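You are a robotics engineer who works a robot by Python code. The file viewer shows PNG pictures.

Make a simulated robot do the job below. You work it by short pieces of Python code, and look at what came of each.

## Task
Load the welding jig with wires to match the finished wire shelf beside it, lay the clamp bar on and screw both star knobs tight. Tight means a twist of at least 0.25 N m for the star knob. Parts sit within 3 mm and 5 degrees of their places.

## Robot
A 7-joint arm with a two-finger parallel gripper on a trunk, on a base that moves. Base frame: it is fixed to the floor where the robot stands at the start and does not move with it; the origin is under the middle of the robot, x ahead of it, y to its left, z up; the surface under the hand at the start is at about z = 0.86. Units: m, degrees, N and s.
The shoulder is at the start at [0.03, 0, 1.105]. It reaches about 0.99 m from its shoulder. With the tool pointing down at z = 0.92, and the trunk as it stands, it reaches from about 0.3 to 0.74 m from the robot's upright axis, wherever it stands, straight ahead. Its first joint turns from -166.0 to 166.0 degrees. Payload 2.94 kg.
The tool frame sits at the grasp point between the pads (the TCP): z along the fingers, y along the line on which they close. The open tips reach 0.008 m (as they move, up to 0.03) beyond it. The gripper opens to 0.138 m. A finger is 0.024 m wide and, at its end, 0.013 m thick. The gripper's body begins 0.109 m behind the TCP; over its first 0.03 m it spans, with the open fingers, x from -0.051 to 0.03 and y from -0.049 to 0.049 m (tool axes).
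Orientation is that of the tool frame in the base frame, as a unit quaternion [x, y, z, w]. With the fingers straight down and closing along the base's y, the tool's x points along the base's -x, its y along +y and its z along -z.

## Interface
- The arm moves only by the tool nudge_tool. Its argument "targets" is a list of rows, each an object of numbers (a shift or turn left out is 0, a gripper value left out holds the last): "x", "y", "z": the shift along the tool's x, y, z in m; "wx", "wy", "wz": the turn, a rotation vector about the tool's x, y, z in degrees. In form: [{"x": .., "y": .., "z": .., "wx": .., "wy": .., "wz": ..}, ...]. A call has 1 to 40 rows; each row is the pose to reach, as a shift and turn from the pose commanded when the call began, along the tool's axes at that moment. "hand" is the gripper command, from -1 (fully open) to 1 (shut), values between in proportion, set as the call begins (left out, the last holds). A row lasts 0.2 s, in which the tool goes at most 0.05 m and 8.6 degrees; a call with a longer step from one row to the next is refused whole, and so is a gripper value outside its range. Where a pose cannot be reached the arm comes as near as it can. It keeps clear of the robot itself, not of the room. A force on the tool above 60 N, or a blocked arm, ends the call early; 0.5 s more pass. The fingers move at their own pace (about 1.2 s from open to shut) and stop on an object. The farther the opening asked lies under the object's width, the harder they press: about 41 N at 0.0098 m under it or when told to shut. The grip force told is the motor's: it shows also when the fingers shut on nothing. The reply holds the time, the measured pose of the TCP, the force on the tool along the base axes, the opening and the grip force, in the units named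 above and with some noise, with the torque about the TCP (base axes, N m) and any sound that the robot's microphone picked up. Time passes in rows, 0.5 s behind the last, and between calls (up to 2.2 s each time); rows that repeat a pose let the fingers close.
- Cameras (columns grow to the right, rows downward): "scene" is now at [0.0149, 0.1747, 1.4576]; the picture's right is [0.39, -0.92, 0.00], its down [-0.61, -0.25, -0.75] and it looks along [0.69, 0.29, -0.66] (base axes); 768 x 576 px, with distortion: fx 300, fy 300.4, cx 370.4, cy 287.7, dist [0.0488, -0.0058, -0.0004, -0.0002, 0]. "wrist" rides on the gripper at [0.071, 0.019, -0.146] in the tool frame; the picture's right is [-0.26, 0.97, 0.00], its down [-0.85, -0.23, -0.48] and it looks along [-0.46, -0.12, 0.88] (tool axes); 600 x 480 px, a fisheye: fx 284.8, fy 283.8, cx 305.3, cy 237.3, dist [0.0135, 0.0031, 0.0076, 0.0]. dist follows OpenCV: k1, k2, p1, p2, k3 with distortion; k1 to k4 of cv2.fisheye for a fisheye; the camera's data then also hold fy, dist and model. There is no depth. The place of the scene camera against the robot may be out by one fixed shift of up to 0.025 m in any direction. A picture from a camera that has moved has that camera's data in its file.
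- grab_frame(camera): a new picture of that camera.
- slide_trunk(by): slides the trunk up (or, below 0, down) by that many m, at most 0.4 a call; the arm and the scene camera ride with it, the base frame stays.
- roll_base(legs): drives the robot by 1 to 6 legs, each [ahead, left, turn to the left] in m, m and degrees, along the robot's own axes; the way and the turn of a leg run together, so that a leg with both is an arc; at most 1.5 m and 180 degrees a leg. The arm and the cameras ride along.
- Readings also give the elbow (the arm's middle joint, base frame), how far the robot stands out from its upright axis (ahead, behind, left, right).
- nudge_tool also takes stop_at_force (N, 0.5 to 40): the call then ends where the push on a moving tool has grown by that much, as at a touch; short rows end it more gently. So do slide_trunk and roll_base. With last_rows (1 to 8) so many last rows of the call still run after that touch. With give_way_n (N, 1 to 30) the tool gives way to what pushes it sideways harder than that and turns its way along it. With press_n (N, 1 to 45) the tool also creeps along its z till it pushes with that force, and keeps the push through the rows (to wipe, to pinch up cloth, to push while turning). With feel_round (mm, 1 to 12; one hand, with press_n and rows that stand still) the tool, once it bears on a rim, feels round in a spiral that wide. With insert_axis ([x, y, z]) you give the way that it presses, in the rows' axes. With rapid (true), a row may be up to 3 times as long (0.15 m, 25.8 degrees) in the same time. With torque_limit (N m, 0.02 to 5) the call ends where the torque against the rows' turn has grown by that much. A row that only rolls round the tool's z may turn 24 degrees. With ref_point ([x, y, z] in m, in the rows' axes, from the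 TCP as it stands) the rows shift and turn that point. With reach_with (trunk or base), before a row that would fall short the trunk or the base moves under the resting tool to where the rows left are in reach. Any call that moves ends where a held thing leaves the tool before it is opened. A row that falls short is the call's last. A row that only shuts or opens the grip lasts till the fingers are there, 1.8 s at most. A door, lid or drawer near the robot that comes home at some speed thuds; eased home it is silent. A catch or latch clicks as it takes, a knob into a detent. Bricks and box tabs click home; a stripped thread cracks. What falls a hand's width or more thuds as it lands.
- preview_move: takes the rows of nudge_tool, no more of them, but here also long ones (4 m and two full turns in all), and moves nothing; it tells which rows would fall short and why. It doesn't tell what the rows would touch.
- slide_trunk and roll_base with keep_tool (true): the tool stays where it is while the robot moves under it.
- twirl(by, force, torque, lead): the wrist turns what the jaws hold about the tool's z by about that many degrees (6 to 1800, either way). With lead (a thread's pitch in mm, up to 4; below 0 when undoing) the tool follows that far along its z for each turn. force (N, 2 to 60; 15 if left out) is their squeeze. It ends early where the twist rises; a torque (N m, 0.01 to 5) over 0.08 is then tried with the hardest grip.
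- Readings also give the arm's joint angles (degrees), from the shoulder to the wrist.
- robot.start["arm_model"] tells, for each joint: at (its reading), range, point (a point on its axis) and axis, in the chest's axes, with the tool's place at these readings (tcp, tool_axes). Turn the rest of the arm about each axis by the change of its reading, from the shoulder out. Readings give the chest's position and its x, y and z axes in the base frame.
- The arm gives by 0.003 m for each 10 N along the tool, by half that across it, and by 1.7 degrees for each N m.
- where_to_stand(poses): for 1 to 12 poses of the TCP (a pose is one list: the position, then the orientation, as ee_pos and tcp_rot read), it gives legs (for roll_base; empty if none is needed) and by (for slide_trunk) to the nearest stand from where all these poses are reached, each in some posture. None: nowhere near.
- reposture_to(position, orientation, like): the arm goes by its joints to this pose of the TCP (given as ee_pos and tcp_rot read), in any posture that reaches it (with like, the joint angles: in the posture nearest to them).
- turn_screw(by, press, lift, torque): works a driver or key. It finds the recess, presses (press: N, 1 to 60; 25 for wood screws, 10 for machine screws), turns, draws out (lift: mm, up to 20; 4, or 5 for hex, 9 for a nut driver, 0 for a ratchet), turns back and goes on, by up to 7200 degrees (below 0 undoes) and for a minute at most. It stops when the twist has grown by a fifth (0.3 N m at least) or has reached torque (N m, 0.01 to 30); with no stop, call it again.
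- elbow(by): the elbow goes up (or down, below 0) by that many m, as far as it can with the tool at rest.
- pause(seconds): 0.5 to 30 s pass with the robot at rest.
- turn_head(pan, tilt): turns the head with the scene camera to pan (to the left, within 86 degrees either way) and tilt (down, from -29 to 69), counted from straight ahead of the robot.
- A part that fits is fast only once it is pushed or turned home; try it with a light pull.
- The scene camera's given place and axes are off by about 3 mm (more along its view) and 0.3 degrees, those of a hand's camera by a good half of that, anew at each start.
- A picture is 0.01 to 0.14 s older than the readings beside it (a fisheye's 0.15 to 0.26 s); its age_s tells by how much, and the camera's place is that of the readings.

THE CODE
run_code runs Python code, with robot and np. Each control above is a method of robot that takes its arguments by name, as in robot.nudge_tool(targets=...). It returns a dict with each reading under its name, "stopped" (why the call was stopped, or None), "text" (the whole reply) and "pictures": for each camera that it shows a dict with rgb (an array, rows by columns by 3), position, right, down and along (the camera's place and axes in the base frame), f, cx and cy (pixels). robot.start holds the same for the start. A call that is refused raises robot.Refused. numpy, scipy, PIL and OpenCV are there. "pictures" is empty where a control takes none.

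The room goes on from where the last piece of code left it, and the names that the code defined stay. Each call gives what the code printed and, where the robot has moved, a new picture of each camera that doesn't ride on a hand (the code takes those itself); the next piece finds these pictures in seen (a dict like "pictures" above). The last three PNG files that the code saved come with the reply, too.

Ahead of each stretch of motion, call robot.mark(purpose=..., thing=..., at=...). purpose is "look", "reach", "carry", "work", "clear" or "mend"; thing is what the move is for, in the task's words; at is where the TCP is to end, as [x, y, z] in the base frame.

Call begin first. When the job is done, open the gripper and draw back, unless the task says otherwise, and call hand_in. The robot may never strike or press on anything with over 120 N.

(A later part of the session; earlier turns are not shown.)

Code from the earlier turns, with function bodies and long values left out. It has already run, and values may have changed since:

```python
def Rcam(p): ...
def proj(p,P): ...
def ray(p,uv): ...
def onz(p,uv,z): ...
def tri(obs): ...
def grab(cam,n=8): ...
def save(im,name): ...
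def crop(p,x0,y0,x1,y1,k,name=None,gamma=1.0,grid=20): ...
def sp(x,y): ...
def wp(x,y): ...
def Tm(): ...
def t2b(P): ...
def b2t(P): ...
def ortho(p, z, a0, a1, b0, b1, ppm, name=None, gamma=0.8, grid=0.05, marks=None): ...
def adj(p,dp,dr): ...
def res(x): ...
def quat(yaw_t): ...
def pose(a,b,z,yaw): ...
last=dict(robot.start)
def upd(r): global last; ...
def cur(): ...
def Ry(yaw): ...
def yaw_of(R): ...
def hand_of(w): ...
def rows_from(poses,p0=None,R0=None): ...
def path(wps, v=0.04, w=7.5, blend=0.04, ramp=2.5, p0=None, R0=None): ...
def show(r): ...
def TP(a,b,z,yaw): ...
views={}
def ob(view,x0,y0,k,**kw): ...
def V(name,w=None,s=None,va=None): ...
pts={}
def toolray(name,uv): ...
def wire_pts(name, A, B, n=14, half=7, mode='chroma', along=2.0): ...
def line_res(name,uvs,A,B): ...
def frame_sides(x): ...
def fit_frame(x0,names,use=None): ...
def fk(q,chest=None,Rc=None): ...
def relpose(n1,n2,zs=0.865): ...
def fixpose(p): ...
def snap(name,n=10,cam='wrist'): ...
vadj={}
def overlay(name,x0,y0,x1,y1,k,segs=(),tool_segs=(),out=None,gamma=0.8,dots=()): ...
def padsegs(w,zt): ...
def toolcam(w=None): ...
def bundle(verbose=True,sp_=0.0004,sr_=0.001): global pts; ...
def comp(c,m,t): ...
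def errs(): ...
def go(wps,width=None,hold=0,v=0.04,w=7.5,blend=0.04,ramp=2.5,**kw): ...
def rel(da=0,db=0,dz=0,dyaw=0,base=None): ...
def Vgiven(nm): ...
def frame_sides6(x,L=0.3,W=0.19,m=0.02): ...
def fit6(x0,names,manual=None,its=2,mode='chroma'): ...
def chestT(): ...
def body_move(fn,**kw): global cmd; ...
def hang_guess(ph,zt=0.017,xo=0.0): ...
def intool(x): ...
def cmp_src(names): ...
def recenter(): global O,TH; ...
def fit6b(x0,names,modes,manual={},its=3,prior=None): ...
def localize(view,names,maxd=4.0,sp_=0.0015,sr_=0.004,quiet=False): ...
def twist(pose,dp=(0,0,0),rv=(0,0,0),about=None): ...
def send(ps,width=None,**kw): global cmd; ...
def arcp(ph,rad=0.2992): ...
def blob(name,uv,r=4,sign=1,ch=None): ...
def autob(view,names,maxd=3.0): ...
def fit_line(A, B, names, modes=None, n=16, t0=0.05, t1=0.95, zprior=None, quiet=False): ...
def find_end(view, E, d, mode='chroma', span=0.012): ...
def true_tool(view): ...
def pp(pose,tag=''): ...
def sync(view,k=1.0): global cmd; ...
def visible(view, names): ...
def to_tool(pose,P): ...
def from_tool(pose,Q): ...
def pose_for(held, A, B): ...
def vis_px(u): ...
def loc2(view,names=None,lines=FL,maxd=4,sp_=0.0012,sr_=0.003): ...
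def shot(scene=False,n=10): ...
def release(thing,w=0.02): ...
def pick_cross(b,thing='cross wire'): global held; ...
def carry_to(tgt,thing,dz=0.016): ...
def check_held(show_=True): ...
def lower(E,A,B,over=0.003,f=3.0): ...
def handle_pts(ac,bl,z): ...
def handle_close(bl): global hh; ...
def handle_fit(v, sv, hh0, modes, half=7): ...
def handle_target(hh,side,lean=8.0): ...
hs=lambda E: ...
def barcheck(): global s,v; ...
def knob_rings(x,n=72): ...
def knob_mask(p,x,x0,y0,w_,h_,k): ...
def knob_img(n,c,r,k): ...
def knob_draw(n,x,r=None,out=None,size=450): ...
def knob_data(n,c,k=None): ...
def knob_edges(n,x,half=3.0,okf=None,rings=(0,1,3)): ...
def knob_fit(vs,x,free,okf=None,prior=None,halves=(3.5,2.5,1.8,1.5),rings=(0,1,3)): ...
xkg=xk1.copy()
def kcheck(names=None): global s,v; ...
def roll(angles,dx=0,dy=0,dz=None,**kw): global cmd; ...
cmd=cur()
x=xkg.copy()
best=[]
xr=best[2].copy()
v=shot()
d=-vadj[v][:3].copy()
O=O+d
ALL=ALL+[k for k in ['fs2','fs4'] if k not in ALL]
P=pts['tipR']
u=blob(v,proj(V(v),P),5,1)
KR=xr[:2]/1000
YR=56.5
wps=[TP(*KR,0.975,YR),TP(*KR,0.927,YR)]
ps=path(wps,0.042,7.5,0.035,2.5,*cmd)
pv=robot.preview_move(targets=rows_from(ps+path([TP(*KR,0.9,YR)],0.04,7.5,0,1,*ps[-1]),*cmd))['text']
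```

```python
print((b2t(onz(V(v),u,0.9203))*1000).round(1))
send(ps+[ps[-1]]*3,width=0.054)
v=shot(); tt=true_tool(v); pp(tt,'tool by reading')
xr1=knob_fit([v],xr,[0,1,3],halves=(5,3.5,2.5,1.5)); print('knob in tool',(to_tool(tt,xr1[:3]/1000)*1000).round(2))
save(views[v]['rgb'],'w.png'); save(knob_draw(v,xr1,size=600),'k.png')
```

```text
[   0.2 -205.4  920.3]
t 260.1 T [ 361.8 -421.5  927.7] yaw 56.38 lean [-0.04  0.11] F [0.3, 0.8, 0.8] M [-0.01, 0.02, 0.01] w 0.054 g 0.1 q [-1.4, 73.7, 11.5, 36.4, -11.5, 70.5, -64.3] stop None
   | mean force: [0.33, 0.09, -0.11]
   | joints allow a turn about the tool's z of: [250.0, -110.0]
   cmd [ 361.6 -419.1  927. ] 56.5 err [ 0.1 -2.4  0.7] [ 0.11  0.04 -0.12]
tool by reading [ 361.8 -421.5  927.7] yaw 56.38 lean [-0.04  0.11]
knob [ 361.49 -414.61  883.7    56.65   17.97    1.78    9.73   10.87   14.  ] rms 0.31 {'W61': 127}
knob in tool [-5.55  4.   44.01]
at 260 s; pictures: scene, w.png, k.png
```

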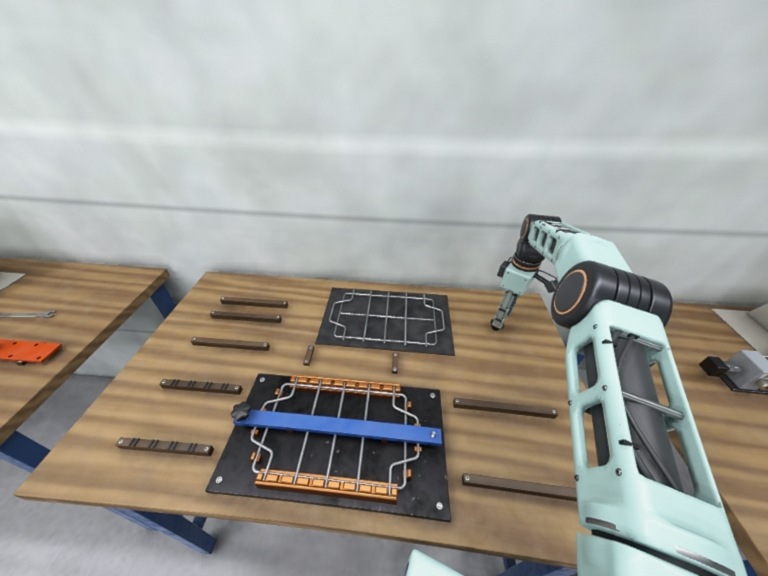

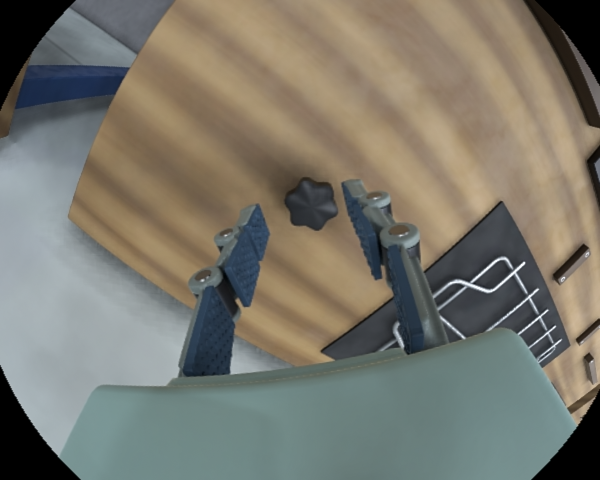

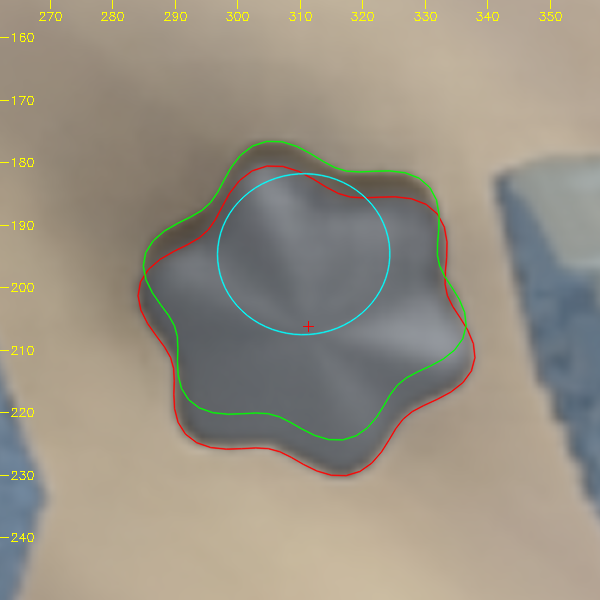

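```python
KR=xr1[:2]/1000; YR=56.6
sync(v,0.6)
go([TP(*KR,0.918,YR),TP(*KR,0.9005,YR)],width=0.05,v=0.01,ramp=1.5,blend=0.006,hold=2)
v=shot(); tt=true_tool(v); pp(tt,'tool by reading')
xr1=knob_fit([v],xr1,[0,1,3],rings=(0,)); print('knob in tool',(to_tool(tt,xr1[:3]/1000)*1000).round(2))
save(views[v]['rgb'],'w.png'); save(knob_draw(v,xr1,size=600),'k.png')
```

```text
cmd  [ 361.6 -419.1  927. ] yaw 56.50 lean [0. 0.]
true [ 361.8 -421.5  927.7] yaw 56.38 lean [-0.04  0.11]
t 261.6 T [ 361.8 -415.5  901.3] yaw 56.38 lean [-0.04  0.11] F [0.0, -0.1, 0.2] M [0.02, -0.02, -0.01] w 0.05 g 0.2 q [-1.8, 75.8, 11.3, 36.7, -11.6, 68.2, -63.8] stop None
   | mean force: [-0.25, 0.42, 0.12]
   | joints allow a turn about the tool's z of: [250.0, -110.0]
   cmd [ 361.5 -414.6  900.5] 56.6 err [ 0.3 -0.9  0.8] [ 0.11  0.04 -0.22]
tool by reading [ 361.8 -415.5  901.3] yaw 56.38 lean [-0.04  0.11]
knob [ 362.44 -413.58  883.7    56.77   17.97    1.78    9.73   10.87   14.  ] rms 0.27 {'W62': 86}
knob in tool [-1.9   0.51 17.6 ]
at 262 s; pictures: scene, w.png, k.png
```

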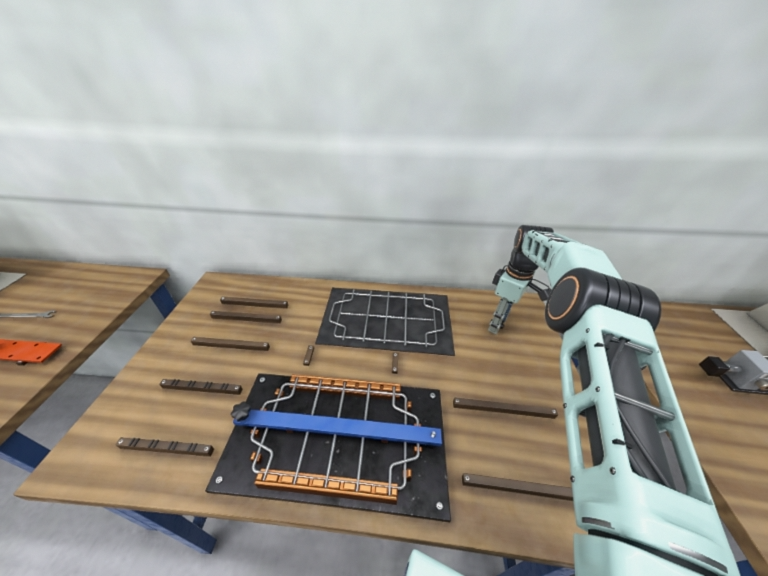

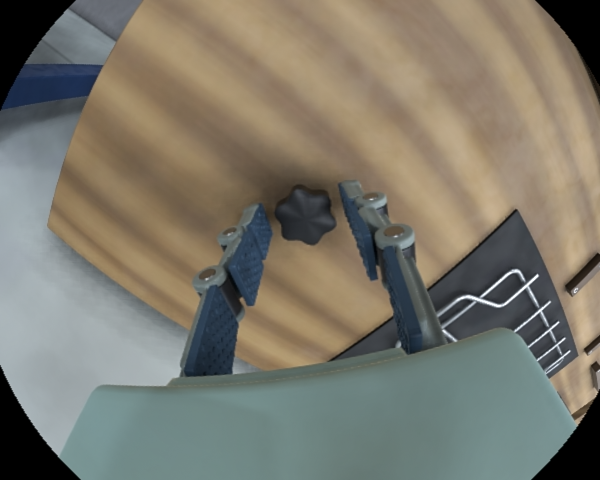

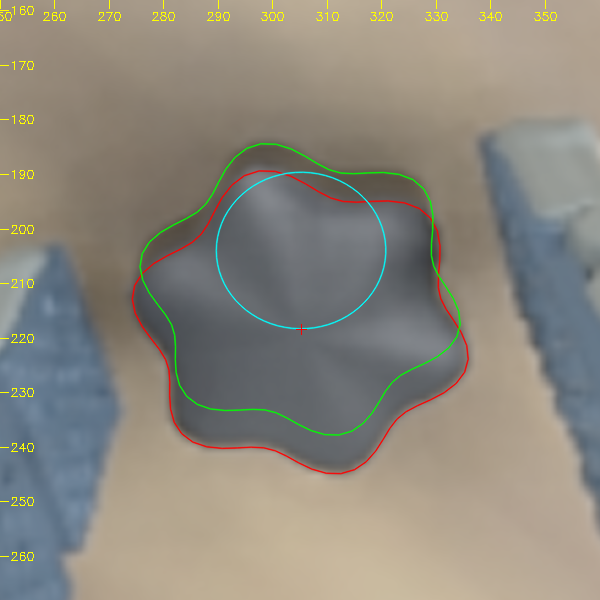

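```python
p1=(cmd[0]+cmd[1].apply([-0.0019,0.0003,0]),cmd[1])
send([p1]*2)
v=shot(); tt=true_tool(v)
xr1=knob_fit([v],xr1,[0,1,3],rings=(0,)); KT=to_tool(tt,xr1[:3]/1000); print('knob in tool',(KT*1000).round(2))
if abs(KT[0])<0.0009:
    send([cmd]*3,hand=1.0)
    v=shot(); tt=true_tool(v)
    xr1=knob_fit([v],xr1,[0,1,3],rings=(0,)); KT=to_tool(tt,xr1[:3]/1000); print('knob in tool',(KT*1000).round(2))
save(views[v]['rgb'],'w.png')
```

```text
t 262.1 T [ 363.3 -412.9  899.8] yaw 56.38 lean [-0.04  0.11] F [0.1, -0.4, -0.5] M [-0.03, -0.02, -0.02] w 0.05 g 0.3 q [-2.0, 75.9, 11.3, 36.5, -11.6, 68.3, -63.6] stop None
   | joints allow a turn about the tool's z of: [250.0, -110.0]
   cmd [ 362.3 -412.9  900.5] 56.6 err [ 1.  -0.1 -0.7] [ 0.11  0.04 -0.22]
knob [ 363.34 -411.89  883.7    57.26   17.97    1.78    9.73   10.87   14.  ] rms 0.36 {'W63': 87}
knob in tool [-0.84  0.53 16.1 ]
t 263.3 T [ 363.2 -412.9  899.7] yaw 56.38 lean [-0.04  0.11] F [-0.3, 0.5, 0.2] M [0.02, 0.01, 0.02] w 0.0389 g 40.8 q [-2.0, 76.0, 11.3, 36.4, -11.6, 68.3, -63.6] stop None
   | mean force: [0.03, -0.05, -0.2]
   | joints allow a turn about the tool's z of: [250.0, -110.0]
   cmd [ 362.3 -412.9  900.5] 56.6 err [ 1.  -0.  -0.8] [ 0.11  0.04 -0.22]
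knob [ 362.34 -414.19  883.7    56.86   17.97    1.78    9.73   10.87   14.  ] rms 0.49 {'W64': 77}
knob in tool [ 1.6  -0.01 16.  ]
at 263 s; pictures: scene, w.png
```

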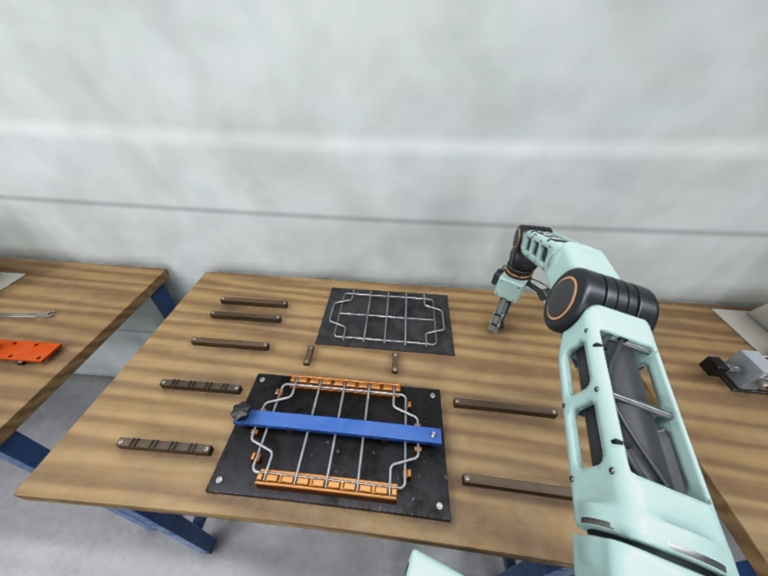

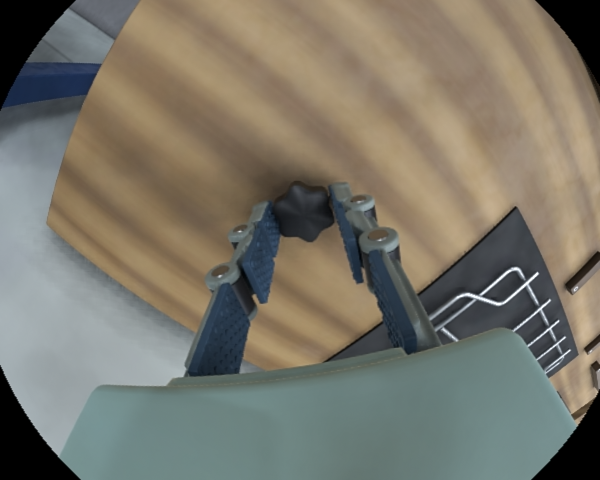

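```python
for n,x in (('W51',xkg),('W52',xkg),('W62',xr1),('W64',xr1)):
    x=x.copy()
    if n<'W60': x[:2]=[261.5,516]
    else: x[:2]=[362.4,-413.8]
    y=knob_fit([n],x,[0,1,2,3],rings=(0,1),halves=(2.5,1.5,1.5)); print(n,(to_tool(true_tool(n),y[:3]/1000)*1000).round(2), 'px',proj(V(n),t2b(y[:3]/1000)).round(2))
save(np.hstack([knob_draw('W52',xkg,size=600),knob_draw('W64',xr1,size=600)]),'k.png')
```

```text
knob [262.17 516.31 884.36  74.49  17.97   1.78   9.73  10.87  14.  ] rms 0.31 {'W51': 125}
W51 [ 0.71 -1.37 16.72] px [301.22 215.85]
knob [261.33 515.28 884.5   74.8   17.97   1.78   9.73  10.87  14.  ] rms 0.46 {'W52': 126}
W52 [ 0.82 -0.03 16.61] px [303.26 215.25]
knob [ 362.02 -414.    884.77   57.07   17.97    1.78    9.73   10.87   14.  ] rms 0.27 {'W62': 126}
W62 [-1.33  0.63 16.53] px [305.21 218.1 ]
knob [ 362.64 -413.86  882.73   56.84   17.97    1.78    9.73   10.87   14.  ] rms 0.33 {'W64': 118}
W64 [ 1.16 -0.08 16.97] px [303.05 214.56]
at 263 s; pictures: k.png
```

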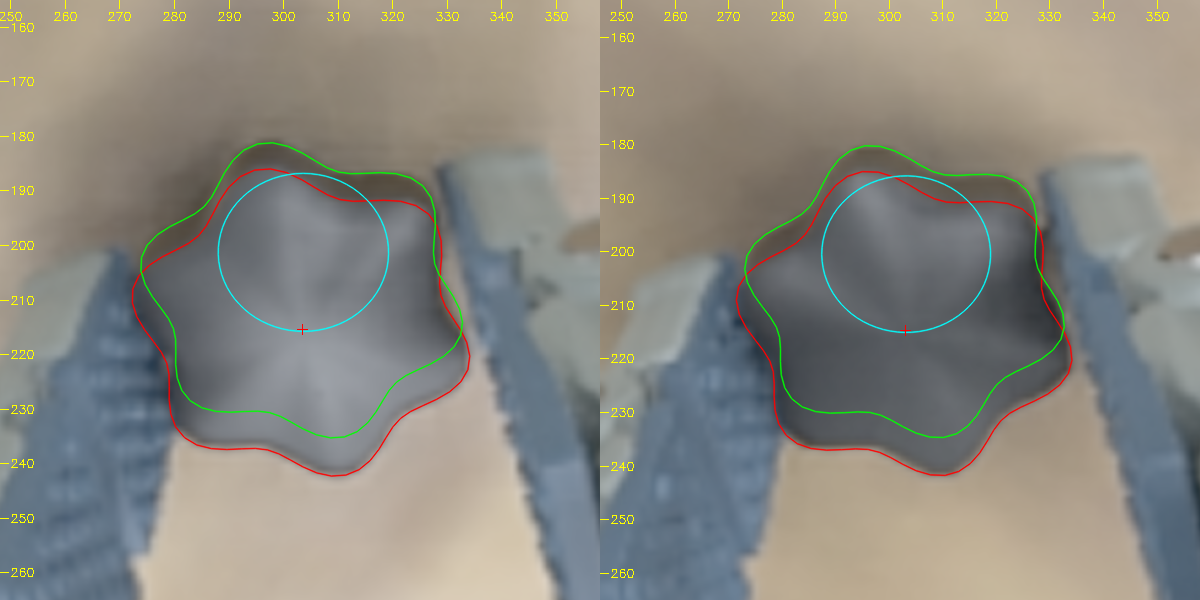

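```python
KT=np.array([0.001,0,0.017]); HB=KT+[0,0,0.0237]
SR=np.array([0.0003,-0.2056]); YS=195
Rt=Ry(YS); ph=t2b([*SR,0.9255])-Rt.apply(HB)
robot.mark(purpose='carry',thing='right star knob',at=list(ph-[0,0,0.009]))
wps=[rel(da=-0.01,dz=0.075),(np.r_[ph[:2],0.99],Rt),(ph,Rt)]
ps=path(wps,0.042,7.8,0.035,2.5,*cmd); pv=robot.preview_move(targets=rows_from(ps,*cmd))['text']; print(len(ps),pv)
assert pv.startswith('every row')
send(ps+[ps[-1]]*3)
v=shot(); NR=['scrFR','scrBR','scrFL','fs1','fs2','fs3','fs4','bs3','bs4']
loc2(v,visible(v,NR)+['scrFR'],maxd=8,sp_=0.003); tt=true_tool(v); pp(tt,'true'); print('hub',(from_tool(tt,HB)*1000).round(1))
overlay(v,0,0,600,380,2,out='w.png',dots=[pts[k] for k in NR])
```

```text
23 every row is in reach
t 268.6 T [  -0.8 -203.4  965.7] yaw -164.88 lean [0. 0.] F [0.4, -0.4, 0.0] M [-0.02, 0.01, -0.03] w 0.0389 g 40.6 q [10.9, 26.9, 45.7, 136.1, -39.3, 30.5, -144.8] stop None
   | mean force: [-0.2, 0.29, -0.56]
   | joints allow a turn about the tool's z of: [360.0, -50.0]
   cmd [  -0.7 -205.9  966.2] -165.0 err [-0.1  2.4 -0.5] [0.   0.   0.12]
W65 ['scrBR', 'scrFL', 'fs2', 'fs3', 'fs4', 'scrFR'] rms 0.19 {'front': (15, 0.02), 'back': (21, -0.73), 'right': (13, -0.18), 'left': (7, 0.09)} adj [ 0.2 -5.4 -0. ] [-0.9  1.4 -2.5]
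true [  -0.8 -208.8  965.8] yaw -165.03 lean [-0.08 -0.05]
hub [   0.1 -208.5  925.1]
at 269 s; pictures: scene, w.png
```

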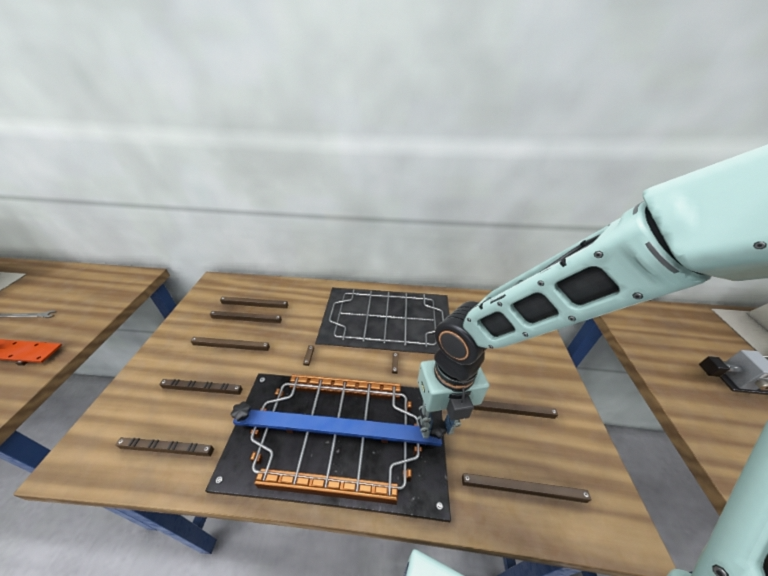

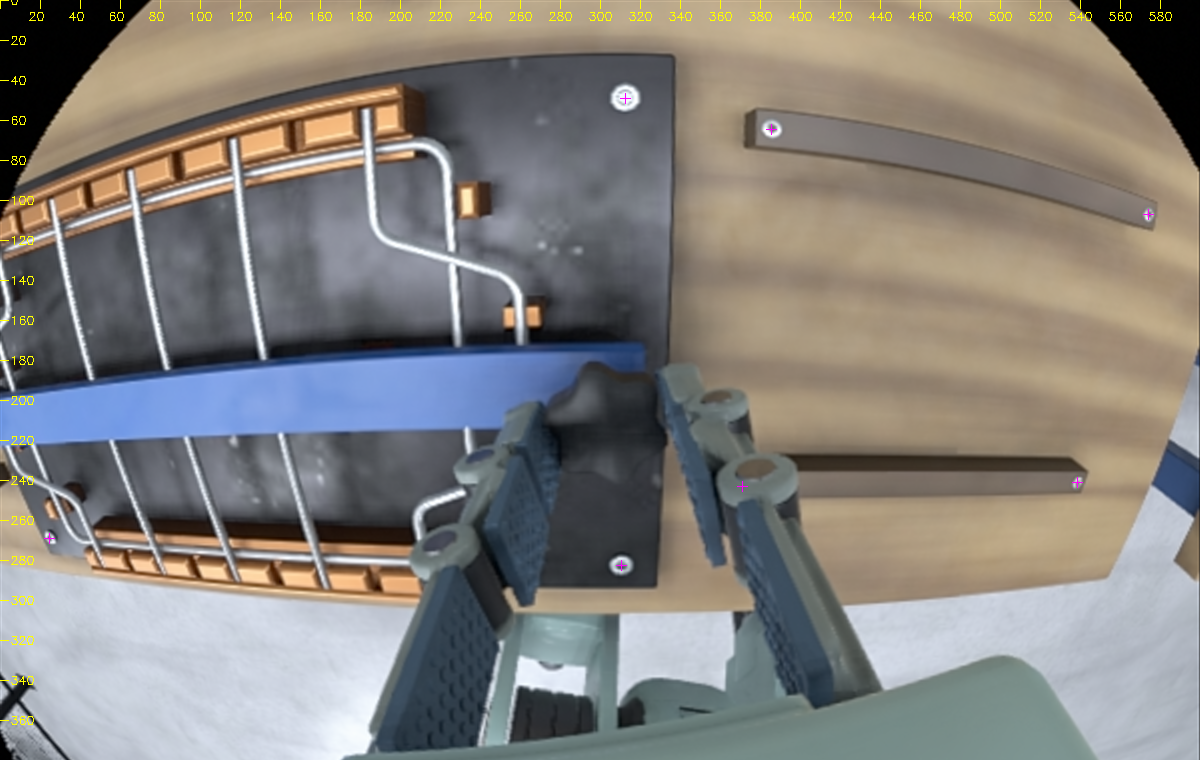

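```python
dm=np.array([0.00167912,-0.00497416,0])
O=O-dm
for k in pts: pts[k]=pts[k]-dm
for n in views:
    if n in vadj and not (n[0]=='W' and n[1:].isdigit() and int(n[1:])>60): vadj[n][:3]-=dm
NR=['scrBR','scrFL','fs2','fs3','fs4','scrFR']
loc2(v,NR); tt=true_tool(v); pp(tt,'true'); pp(cmd,'cmd')
p1=twist(cmd,(0.0003,0.004,-0.0025))
ps=path([p1,(p1[0]-[0,0,0.012],p1[1])],0.002,5,0,1,*cmd)
send(ps,stop_at_force=2.5)
tt=kcheck(NR)
```

```text
W65 ['scrBR', 'scrFL', 'fs2', 'fs3', 'fs4', 'scrFR'] rms 0.19 {'front': (15, 0.02), 'back': (21, -0.73), 'right': (13, -0.17), 'left': (7, 0.08)} adj [ 0.  -0.2 -0. ] [-0.8  1.5 -2.5]
true [  -0.8 -208.8  965.8] yaw -165.03 lean [-0.08 -0.05]
cmd [  -0.5 -211.1  966.2] yaw -165.00 lean [0. 0.]
t 270.3 T [  -1.2 -206.4  962.1] yaw -164.99 lean [0. 0.] F [0.0, -0.9, -1.1] M [0.01, -0.02, 0.02] w 0.0389 g 40.5 q [9.6, 27.6, 44.7, 136.0, -40.3, 30.0, -143.4] stop stopped in row 6: the force on the tool changed by as much as was asked; the commanded pose now lies on the row's line, as far along as the tool got
   | joints allow a turn about the tool's z of: [360.0, -50.0]
   | stopped in row 6: the force on the tool changed by as much as was asked; the commanded pose now lies on the row's line, as far along as the tool got
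   cmd [  -0.2 -207.1  962.1] -165.0 err [-1.   0.7  0. ] [0.   0.   0.01]
W66 ['scrBR', 'scrFL', 'fs2', 'fs3', 'fs4', 'scrFR'] rms 0.17 {'front': (12, -0.14), 'back': (20, -0.97), 'right': (12, -0.05), 'left': (8, -0.02)} adj [ 1.7 -0.  -0.6] [ 0.   1.4 -1.2]
true [   0.3 -206.3  961.6] yaw -165.06 lean [-0.08 -0.  ]
hub [   1.2 -206.1  920.9]
at 270 s; pictures: scene, w.png
```

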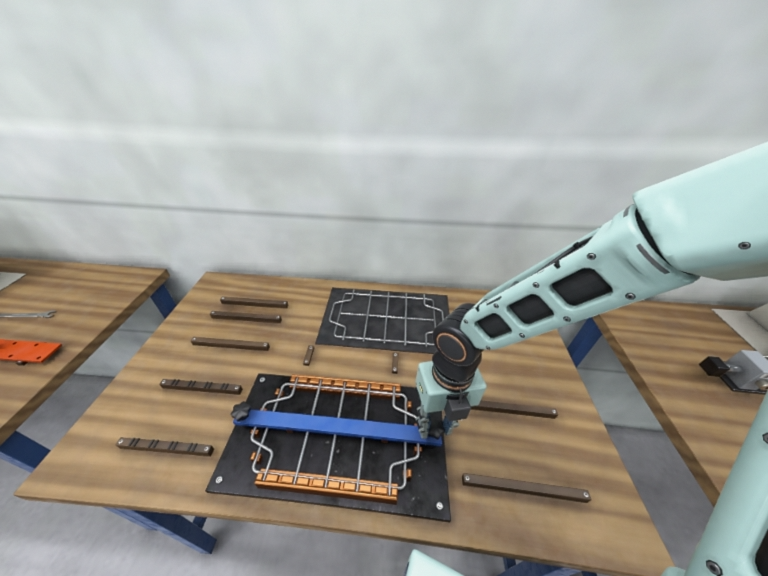

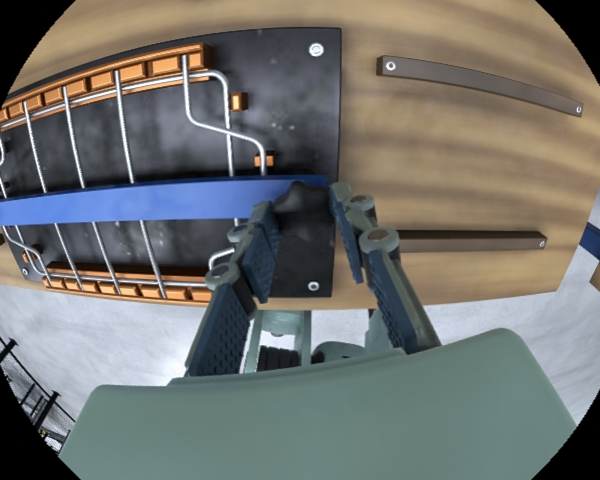

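```python
robot.mark(purpose='work',thing='right star knob',at=list(t2b([*SR,0.952])))
d=cmd[1].inv().apply(Tm()@np.array([-0.0007,0.0005,0]))
ang=[0,0,0,6,16,30,46,64,84,104,124,144,164,184,204,224,244,264,282,294,300,300,300]
roll(ang,float(d[0]),float(d[1]),press_n=5,torque_limit=0.2,ref_point=[0.0008,0,0])
tt=kcheck()
```

```text
t 275.0 T [  -0.2 -206.4  957.4] yaw -105.33 lean [ 0.11 -0.2 ] F [1.5, -1.2, 5.8] M [0.05, 0.12, 0.04] w 0.0389 g 40.8 q [-57.9, 24.2, -29.9, 136.2, 28.4, 25.2, 93.1] stop None
   | mean force: [1.89, -1.29, 4.33]
   | joints allow a turn about the tool's z of: [110.0, -350.0]
W67 ['scrFR', 'scrBR', 'fs3'] rms 0.07 {'front': (3, -0.07), 'right': (17, 0.15)} adj [-0.3 -0.4 -1.1] [0.1 0.2 5.2]
true [  -0.2 -206.9  956.4] yaw -105.03 lean [ 0.1 -0.2]
hub [   0.1 -206.1  915.7]
at 275 s; pictures: scene, w.png
```

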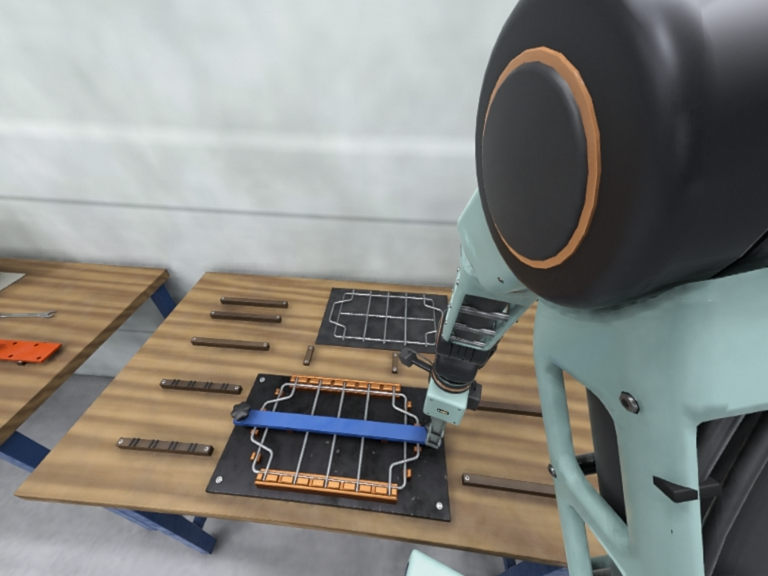

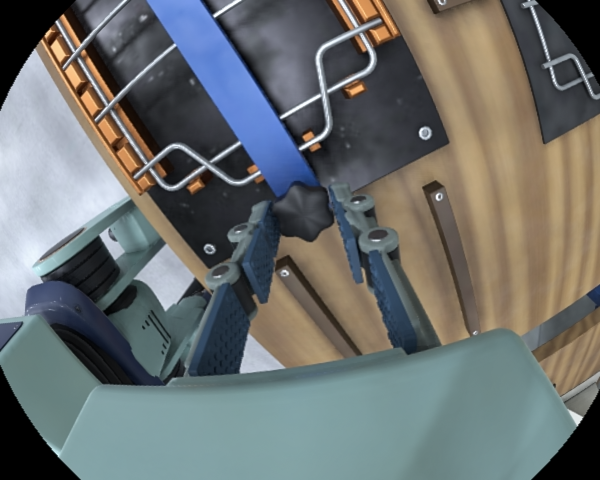

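```python
print(last['elbow'])
r=upd(robot.twirl(by=1600,force=15,torque=0.4,lead=1.25)); cmd=cur(); show(r)
v=shot(); loc2(v); tt=true_tool(v); pp(tt,'true'); save(views[v]['rgb'],'w.png')
```

```text
[0.2844, 0.1663, 1.5336]
t 341.6 T [   0.1 -205.4  952.5] yaw 163.67 lean [-0.19  0.18] F [0.2, -0.2, 0.0] M [0.02, -0.01, 0.0] w 0.057 g 0.1 q [-71.9, 30.1, -46.1, 136.0, 46.1, 30.5, 167.9] stop None
   | mean force: [-0.1, -0.1, -0.85]
   | fingers rolled: 1170.0
   | strokes: 8
W68 ['scrBL', 'scrBR', 'fs1', 'fs3', 'ws3', 'bs1', 'bs3', 'bs4', 'fs2'] rms 0.19 {'front': (4, -0.21), 'back': (21, -0.58), 'right': (8, -0.26), 'left': (13, -0.18)} adj [-0.4  0.1  0.9] [-1.8 -1.8  1. ]
true [  -0.1 -205.6  953.2] yaw 163.72 lean [-0.08  0.07]
at 342 s; pictures: scene, w.png
```

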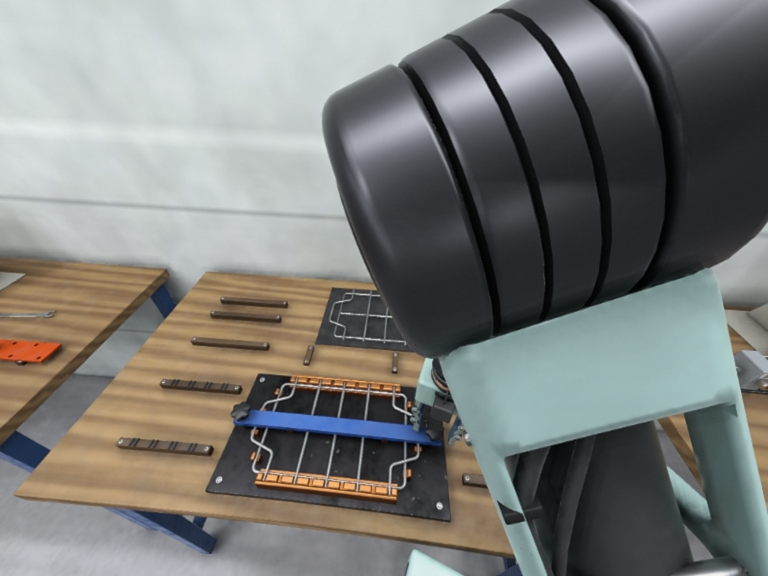

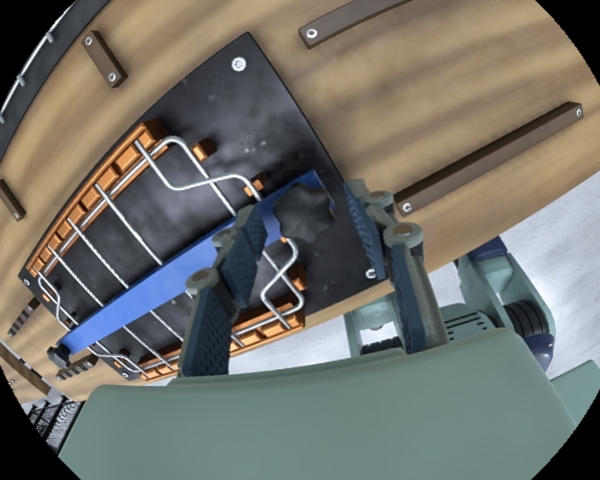

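```python
roll([-8,-24,-46,-68,-90,-112,-134,-156,-178,-200,-220,-234,-240],hand=hand_of(0.05))
v=shot(); loc2(v); tt=true_tool(v); pp(tt,'true')
x=xkg.copy(); x[:3]=[0.3,-205.8,935.7]; x[3]=(56.8+yaw_of(tt[1])-YR)%60
best=min([knob_fit([v],np.r_[x[:3],(x[3]+dt),x[4:]],[0,1,3],rings=(0,),halves=(3,2,1.5)) for dt in (0,)],key=lambda q:0)
print((to_tool(tt,best[:3]/1000)*1000).round(2))
save(views[v]['rgb'],'w.png'); save(knob_draw(v,best,size=600),'k.png')
```

```text
t 344.6 T [  -0.2 -205.   954.2] yaw 44.14 lean [-0.25  0.06] F [-0.6, -1.8, -0.6] M [-0.01, -0.02, -0.01] w 0.0502 g 0.0 q [-20.1, 22.5, 11.7, 136.0, -11.7, 22.5, -19.0] stop None
   | joints allow a turn about the tool's z of: [260.0, -200.0]
W69 ['fs1', 'ws1'] rms 0.19 {'right': (6, -0.18), 'left': (6, -0.32)} adj [-1.7  0.4 -2.7] [1.3 2.5 4.4]
true [  -2.4 -204.1  951.4] yaw 44.39 lean [-0.39  0.13]
knob [  -0.08 -206.2   935.7    51.19   17.97    1.78    9.73   10.87   14.  ] rms 0.68 {'W69': 37}
[-0.27 -3.22 15.7 ]
at 345 s; pictures: scene, w.png, k.png
```

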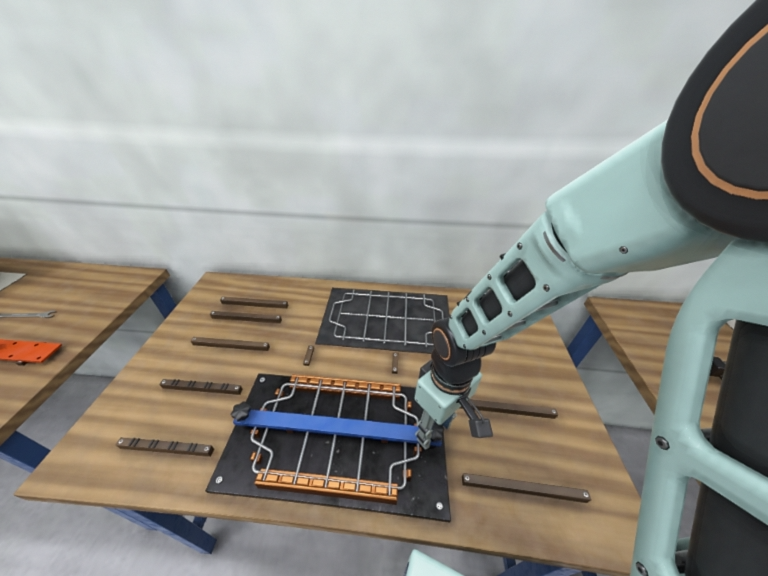

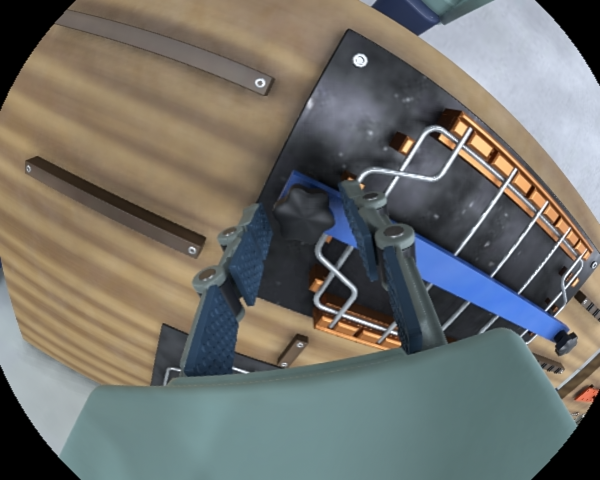

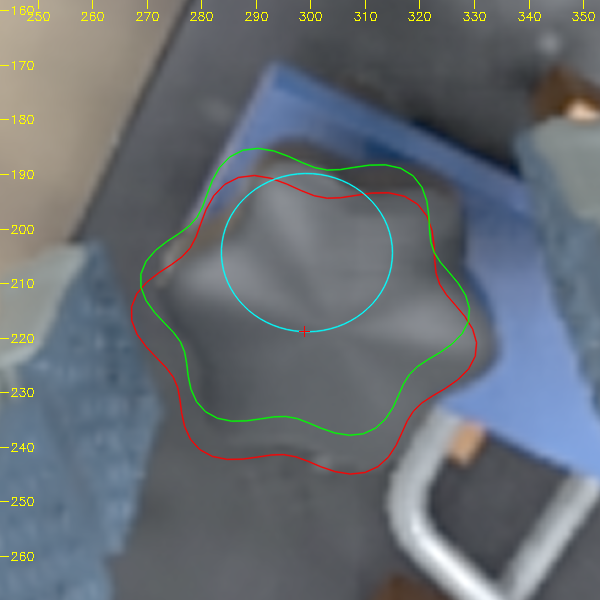

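```python
r=upd(robot.twirl(by=600,force=15,torque=0.4,lead=1.25)); cmd=cur(); show(r)
v=shot(); loc2(v); tt=true_tool(v); pp(tt,'true'); save(views[v]['rgb'],'w.png')
```

```text
t 357.1 T [   0.3 -205.7  953.4] yaw 15.37 lean [-0.11  0.23] F [0.1, -0.4, -0.4] M [-0.01, -0.01, -0.01] w 0.0572 g 0.0 q [-26.2, 22.1, 4.8, 136.1, -4.3, 21.9, 2.7] stop the twist at the wrist rose to the torque asked for
   | mean force: [0.01, -0.01, -0.03]
   | fingers rolled: 17.0
   | strokes: 2
   | stopped: the twist at the wrist rose to the torque asked for
W70 ['scrFR', 'scrBL', 'fs1', 'hs1', 'bs1', 'fs2', 'fs4'] rms 0.37 {'front': (7, -0.14), 'back': (15, -0.62), 'right': (9, -0.22), 'left': (5, -0.0)} adj [ 0.   0.2 -0.3] [-1.8  0.1  0.6]
true [   0.3 -205.7  953.1] yaw 15.40 lean [-0.12  0.13]
at 357 s; pictures: scene, w.png
```

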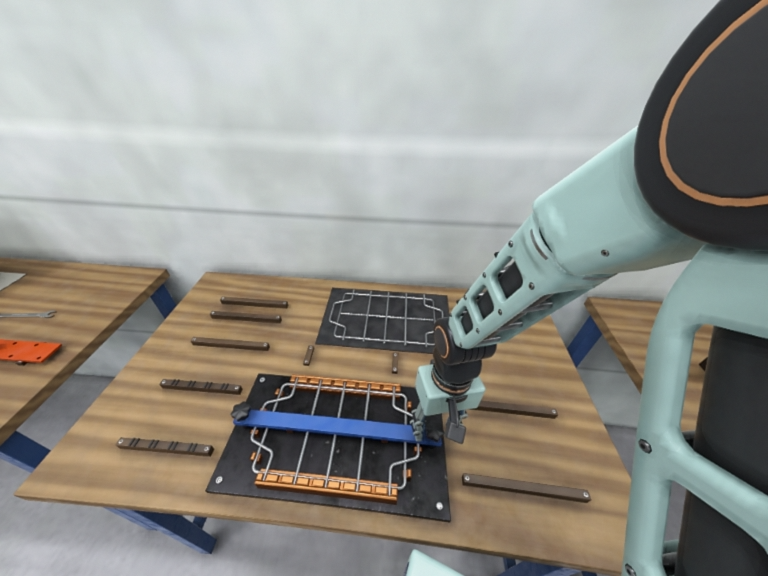

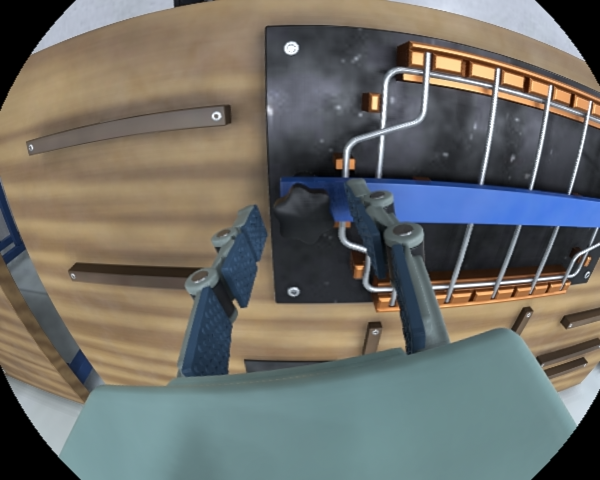

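```python
robot.mark(purpose='clear',thing='right star knob',at=list(t2b([0.03,-0.25,1.15])))
go([rel(dz=0.05),TP(0.03,-0.25,1.15,15)],v=0.035,blend=0.02,hold=3)
v=shot(True); s='S'+v[1:]; loc2(v); pp(true_tool(v),'true')
save(views[v]['rgb'],'w.png')
ortho(V(v),0.8965,-0.14,0.14,-0.26,0.26,2800,'o.png',grid=0.06)
crop(views[s],180,270,500,540,4,'s.png',0.85,0);
```

```text
t 359.6 T [  29.5 -250.2 1150. ] yaw 15.01 lean [ 0.23 -0.12] F [0.8, 0.1, 0.1] M [0.01, 0.02, -0.02] w 0.0572 g 0.0 q [-18.6, -0.1, 4.0, 121.7, -0.2, 58.2, -8.7] stop None
   | mean force: [0.65, 0.09, -0.29]
   | joints allow a turn about the tool's z of: [180.0, -160.0]
   cmd [  30. -250. 1150.] 15.0 err [-0.5 -0.2  0. ] [-0.12 -0.23  0.01]
W71 ['scrFR', 'scrFL', 'scrBL', 'fs1', 'ws1', 'ws3', 'hs1', 'hs2', 'hs3', 'hs4', 'hs5', 'hs6', 'bs1', 'bs2', 'fs2', 'fs4'] rms 0.32 {'front': (23, -0.42), 'back': (21, 0.04), 'right': (18, -0.11), 'left': (14, -0.03)} adj [0.7 1.  0.6] [-1.   1.3 -1. ]
true [  30.  -249.5 1150.5] yaw 14.95 lean [ 0.16 -0.18]
at 360 s; pictures: scene, w.png, o.png, s.png
```

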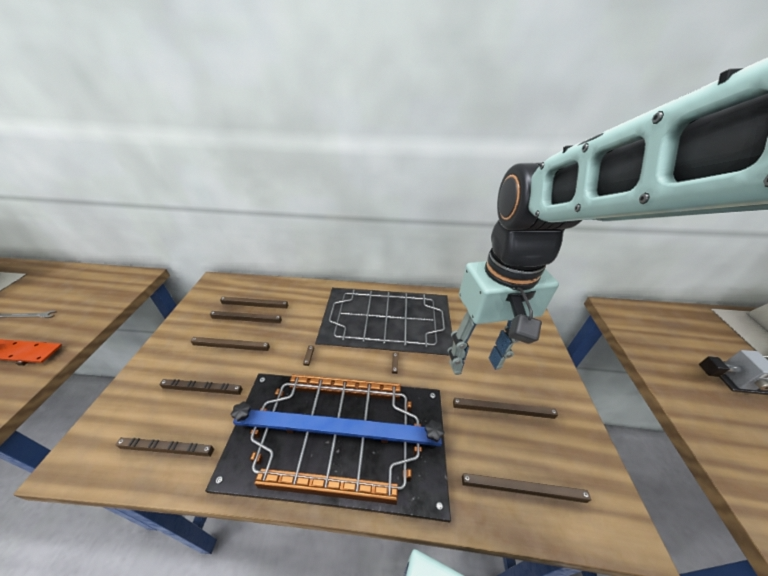

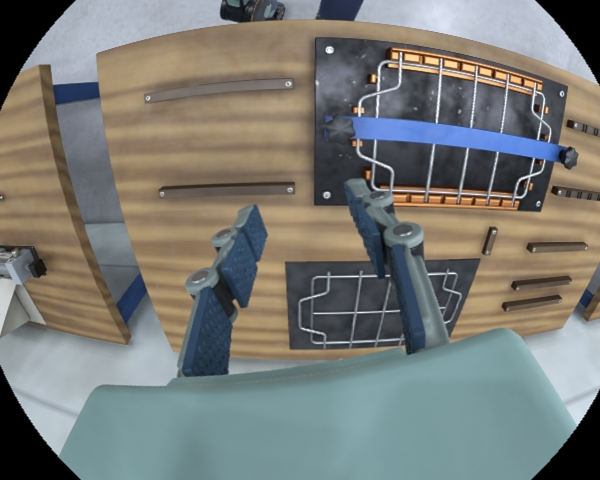

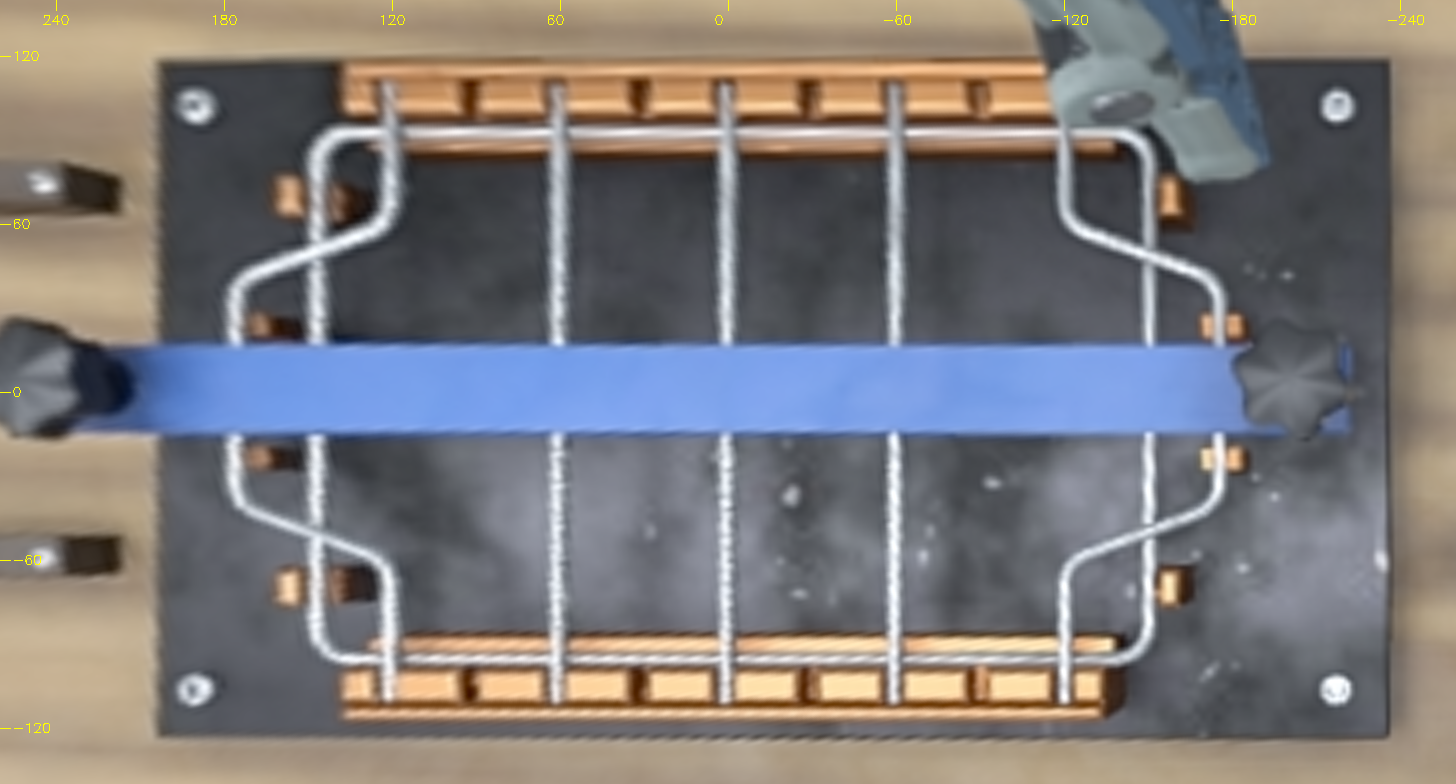

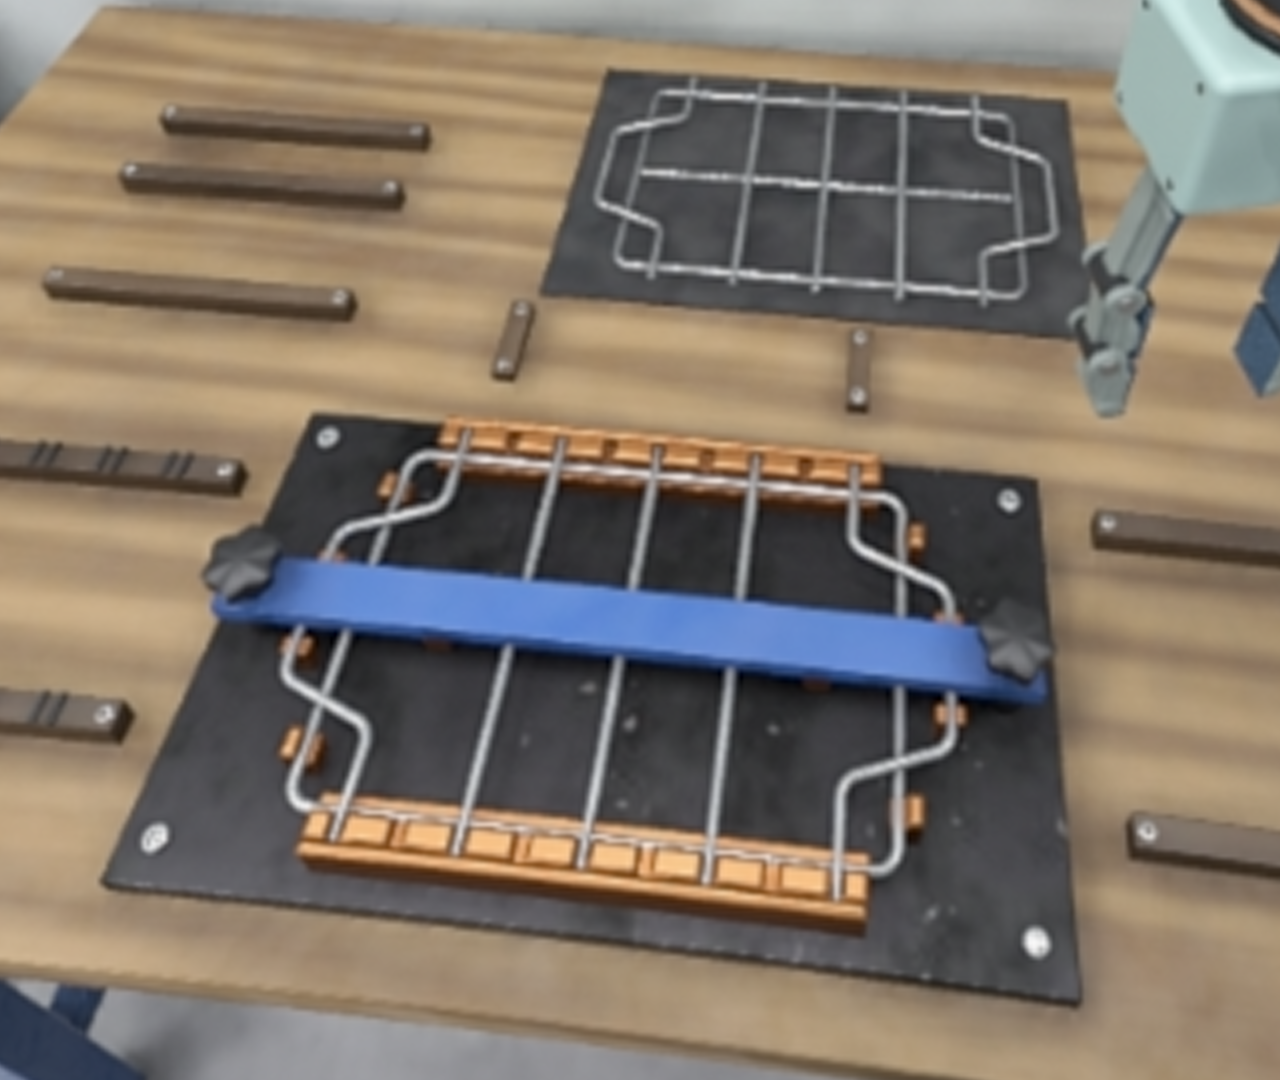

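Request:
hand_in()

```text
Handed in.
```

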